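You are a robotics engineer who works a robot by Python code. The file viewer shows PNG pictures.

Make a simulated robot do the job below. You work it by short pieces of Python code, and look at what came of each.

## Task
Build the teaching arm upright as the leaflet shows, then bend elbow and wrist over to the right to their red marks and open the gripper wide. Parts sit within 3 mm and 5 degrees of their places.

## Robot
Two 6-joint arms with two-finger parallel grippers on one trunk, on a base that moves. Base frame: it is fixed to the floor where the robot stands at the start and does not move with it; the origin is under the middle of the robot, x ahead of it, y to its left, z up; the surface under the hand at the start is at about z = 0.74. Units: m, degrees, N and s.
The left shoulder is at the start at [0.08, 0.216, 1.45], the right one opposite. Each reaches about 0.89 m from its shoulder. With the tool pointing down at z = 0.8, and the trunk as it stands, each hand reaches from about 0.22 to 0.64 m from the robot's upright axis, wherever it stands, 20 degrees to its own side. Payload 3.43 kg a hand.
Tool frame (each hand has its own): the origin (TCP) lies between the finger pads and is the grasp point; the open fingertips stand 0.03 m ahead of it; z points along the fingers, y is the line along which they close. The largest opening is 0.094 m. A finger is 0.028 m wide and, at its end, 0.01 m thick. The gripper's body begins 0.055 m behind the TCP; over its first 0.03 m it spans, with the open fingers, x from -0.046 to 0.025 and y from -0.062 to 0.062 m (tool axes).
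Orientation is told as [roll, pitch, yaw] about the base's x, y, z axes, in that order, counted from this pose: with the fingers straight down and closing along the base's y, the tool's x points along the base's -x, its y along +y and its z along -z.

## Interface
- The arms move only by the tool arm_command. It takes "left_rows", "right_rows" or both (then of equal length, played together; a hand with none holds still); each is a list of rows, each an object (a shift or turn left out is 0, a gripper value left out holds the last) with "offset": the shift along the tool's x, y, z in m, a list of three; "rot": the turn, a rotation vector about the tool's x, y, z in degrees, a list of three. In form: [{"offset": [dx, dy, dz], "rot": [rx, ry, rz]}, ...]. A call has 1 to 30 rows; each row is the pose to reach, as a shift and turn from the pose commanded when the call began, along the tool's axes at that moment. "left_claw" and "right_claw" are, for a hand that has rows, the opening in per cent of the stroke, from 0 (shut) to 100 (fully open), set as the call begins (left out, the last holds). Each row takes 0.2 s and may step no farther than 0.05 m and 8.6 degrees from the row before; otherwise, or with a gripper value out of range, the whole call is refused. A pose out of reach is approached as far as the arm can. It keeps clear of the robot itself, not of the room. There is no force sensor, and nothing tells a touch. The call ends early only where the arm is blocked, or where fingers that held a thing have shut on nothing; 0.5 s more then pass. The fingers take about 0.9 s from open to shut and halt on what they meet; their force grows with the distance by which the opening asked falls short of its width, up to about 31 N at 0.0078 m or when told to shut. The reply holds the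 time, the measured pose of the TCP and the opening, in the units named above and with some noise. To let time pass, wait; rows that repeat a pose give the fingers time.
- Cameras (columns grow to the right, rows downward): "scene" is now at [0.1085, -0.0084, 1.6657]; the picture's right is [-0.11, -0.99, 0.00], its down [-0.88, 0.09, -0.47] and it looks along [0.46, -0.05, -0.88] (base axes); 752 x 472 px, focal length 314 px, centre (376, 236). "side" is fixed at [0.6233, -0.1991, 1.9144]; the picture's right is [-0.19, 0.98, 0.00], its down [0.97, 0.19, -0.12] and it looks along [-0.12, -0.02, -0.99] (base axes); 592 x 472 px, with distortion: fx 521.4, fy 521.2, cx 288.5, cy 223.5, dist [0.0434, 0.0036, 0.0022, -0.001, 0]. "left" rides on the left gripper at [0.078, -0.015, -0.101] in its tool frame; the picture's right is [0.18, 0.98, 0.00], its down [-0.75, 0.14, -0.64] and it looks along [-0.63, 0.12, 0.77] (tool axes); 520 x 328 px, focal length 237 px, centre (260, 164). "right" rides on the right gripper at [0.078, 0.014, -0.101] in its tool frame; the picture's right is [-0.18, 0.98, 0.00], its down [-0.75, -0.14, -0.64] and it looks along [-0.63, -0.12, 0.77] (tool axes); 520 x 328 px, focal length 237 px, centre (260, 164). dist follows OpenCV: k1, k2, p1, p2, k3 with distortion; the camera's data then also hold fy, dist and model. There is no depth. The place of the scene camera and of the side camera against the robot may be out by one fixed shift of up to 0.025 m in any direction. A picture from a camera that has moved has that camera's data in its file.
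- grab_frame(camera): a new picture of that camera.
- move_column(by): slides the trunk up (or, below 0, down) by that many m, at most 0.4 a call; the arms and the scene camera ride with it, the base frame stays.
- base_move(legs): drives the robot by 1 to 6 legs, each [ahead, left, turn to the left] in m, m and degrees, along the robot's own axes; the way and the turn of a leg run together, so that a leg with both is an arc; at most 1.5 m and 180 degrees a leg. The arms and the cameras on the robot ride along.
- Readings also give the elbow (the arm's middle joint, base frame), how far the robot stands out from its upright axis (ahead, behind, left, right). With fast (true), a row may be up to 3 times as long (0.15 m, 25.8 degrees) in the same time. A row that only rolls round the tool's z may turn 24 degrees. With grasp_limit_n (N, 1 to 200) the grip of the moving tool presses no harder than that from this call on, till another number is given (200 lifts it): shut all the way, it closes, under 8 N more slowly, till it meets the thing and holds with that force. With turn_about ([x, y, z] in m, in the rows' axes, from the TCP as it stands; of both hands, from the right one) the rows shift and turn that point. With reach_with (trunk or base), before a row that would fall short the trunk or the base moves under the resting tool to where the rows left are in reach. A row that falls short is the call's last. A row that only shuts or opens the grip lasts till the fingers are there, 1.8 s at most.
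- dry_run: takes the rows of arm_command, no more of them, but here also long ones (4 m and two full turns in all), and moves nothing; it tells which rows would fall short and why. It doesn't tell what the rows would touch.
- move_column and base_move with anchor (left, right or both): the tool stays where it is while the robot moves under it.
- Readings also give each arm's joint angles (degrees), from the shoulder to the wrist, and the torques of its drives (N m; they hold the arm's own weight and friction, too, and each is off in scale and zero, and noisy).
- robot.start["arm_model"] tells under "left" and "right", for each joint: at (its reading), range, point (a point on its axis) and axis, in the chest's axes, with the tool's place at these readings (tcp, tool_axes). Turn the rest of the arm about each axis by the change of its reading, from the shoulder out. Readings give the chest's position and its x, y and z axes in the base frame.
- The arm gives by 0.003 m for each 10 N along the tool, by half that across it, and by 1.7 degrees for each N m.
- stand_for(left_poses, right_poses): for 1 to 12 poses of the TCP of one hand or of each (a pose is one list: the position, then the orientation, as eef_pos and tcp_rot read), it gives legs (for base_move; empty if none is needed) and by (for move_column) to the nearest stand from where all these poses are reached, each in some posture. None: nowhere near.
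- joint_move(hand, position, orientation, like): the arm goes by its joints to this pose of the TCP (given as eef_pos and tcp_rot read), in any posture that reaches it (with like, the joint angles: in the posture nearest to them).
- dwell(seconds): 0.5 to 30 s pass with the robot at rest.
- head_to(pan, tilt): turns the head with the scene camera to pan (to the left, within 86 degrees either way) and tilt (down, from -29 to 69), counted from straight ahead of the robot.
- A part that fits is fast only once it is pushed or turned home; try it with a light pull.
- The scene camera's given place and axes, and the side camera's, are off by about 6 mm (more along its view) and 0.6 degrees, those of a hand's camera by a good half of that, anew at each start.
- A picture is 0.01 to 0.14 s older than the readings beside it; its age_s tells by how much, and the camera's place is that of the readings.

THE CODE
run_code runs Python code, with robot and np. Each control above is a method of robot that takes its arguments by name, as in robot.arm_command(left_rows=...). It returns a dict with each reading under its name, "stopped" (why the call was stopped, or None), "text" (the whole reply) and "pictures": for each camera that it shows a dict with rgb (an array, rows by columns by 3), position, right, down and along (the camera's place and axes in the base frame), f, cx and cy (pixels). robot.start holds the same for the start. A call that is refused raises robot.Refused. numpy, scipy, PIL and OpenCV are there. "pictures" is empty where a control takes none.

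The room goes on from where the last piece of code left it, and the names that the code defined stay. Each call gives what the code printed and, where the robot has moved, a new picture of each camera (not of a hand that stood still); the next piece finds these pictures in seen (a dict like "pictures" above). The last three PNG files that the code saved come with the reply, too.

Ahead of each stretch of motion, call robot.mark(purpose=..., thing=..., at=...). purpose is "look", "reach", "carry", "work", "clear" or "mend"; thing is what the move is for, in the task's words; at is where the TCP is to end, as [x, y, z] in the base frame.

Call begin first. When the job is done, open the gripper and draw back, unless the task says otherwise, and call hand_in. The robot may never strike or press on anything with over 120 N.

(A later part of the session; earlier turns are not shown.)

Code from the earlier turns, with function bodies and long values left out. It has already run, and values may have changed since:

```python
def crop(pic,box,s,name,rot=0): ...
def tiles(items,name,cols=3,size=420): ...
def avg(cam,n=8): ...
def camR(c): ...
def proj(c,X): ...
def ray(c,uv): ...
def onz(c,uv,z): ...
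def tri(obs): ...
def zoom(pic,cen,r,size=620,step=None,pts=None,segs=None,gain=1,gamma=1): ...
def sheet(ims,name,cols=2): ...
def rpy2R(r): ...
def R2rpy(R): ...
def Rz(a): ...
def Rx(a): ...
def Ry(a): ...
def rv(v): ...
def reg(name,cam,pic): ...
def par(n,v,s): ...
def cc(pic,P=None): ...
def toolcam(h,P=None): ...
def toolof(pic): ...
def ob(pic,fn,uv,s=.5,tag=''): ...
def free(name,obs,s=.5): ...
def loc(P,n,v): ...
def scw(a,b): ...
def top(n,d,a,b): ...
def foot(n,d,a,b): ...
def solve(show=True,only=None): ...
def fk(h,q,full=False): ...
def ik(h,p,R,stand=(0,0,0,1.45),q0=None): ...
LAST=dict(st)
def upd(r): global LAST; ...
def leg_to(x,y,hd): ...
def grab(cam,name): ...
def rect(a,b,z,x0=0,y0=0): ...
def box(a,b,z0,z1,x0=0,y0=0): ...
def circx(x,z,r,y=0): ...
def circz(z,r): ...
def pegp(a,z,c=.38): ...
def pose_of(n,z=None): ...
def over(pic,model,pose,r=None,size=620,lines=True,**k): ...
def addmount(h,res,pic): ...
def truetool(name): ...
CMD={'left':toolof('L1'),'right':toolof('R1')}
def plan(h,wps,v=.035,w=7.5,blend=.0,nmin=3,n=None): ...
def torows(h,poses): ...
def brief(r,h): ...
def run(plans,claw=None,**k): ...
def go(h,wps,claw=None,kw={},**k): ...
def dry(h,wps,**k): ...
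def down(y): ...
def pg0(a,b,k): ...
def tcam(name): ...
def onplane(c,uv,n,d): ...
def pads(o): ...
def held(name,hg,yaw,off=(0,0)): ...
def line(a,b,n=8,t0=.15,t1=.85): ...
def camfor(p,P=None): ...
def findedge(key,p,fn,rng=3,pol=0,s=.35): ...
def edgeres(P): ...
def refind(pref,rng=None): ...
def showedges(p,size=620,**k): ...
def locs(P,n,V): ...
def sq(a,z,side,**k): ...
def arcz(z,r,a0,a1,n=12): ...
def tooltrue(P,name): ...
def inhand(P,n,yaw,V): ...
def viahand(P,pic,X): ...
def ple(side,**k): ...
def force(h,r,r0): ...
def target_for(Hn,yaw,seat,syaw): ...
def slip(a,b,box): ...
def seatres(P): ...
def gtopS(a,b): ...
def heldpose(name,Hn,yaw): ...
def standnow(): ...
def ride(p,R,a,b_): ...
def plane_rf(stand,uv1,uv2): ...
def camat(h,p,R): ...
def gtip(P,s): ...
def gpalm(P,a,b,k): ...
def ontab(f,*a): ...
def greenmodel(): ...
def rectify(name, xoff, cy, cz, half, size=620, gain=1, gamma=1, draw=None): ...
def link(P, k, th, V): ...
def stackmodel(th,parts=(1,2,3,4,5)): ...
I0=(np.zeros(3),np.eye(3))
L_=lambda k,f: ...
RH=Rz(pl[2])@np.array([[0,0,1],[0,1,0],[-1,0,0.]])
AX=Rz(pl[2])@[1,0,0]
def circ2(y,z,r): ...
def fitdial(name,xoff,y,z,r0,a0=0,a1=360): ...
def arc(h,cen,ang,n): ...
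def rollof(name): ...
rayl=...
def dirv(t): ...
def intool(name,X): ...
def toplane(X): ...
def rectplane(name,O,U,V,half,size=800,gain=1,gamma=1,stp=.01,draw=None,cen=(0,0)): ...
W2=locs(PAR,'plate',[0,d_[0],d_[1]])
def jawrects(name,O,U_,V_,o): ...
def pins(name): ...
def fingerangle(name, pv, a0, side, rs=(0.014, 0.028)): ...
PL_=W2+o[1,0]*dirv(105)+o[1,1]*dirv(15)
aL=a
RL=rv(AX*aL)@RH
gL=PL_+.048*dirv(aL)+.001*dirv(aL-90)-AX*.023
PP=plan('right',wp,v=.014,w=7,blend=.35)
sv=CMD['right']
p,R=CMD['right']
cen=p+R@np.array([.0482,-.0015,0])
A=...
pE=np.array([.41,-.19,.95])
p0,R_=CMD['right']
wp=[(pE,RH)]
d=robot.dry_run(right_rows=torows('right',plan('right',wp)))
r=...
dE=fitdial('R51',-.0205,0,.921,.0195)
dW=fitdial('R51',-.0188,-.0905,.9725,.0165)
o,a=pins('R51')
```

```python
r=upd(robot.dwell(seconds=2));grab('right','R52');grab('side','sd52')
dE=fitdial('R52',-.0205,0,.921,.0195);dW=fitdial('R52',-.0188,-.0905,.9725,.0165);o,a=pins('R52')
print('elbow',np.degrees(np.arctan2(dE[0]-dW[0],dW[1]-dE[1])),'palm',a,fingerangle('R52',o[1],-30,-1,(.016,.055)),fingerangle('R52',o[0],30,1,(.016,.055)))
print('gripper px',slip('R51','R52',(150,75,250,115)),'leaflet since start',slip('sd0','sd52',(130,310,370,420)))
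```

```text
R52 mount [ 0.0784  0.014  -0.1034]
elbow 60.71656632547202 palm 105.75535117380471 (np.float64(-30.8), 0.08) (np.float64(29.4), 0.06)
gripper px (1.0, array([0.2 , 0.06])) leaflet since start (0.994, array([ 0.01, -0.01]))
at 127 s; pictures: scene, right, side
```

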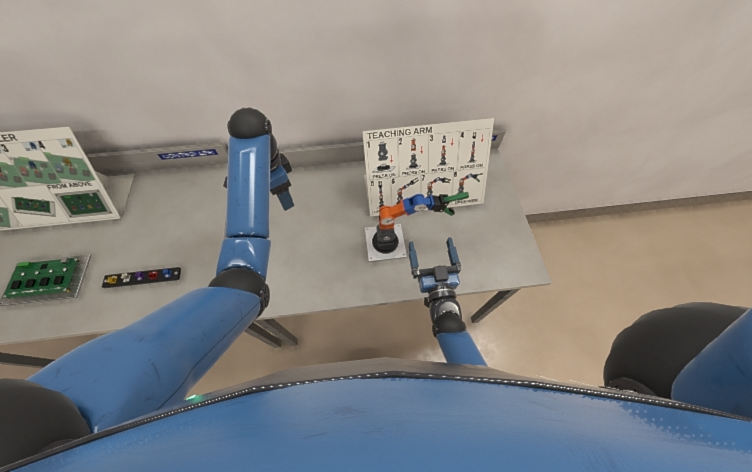

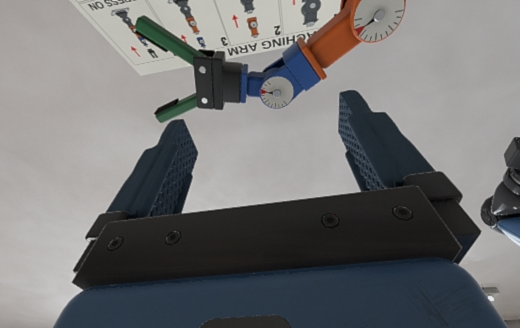

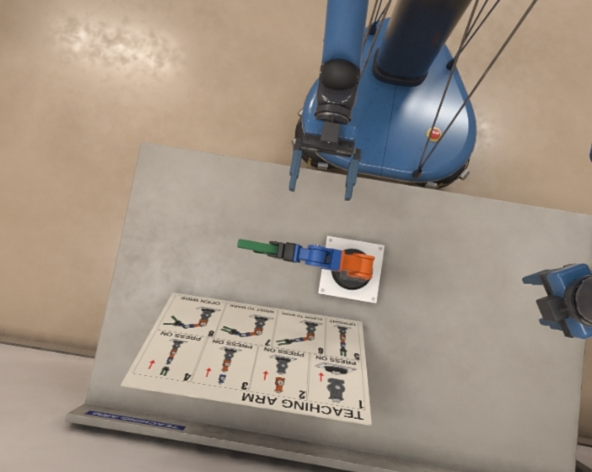

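Request:
hand_in()

```text
Handed in.
```

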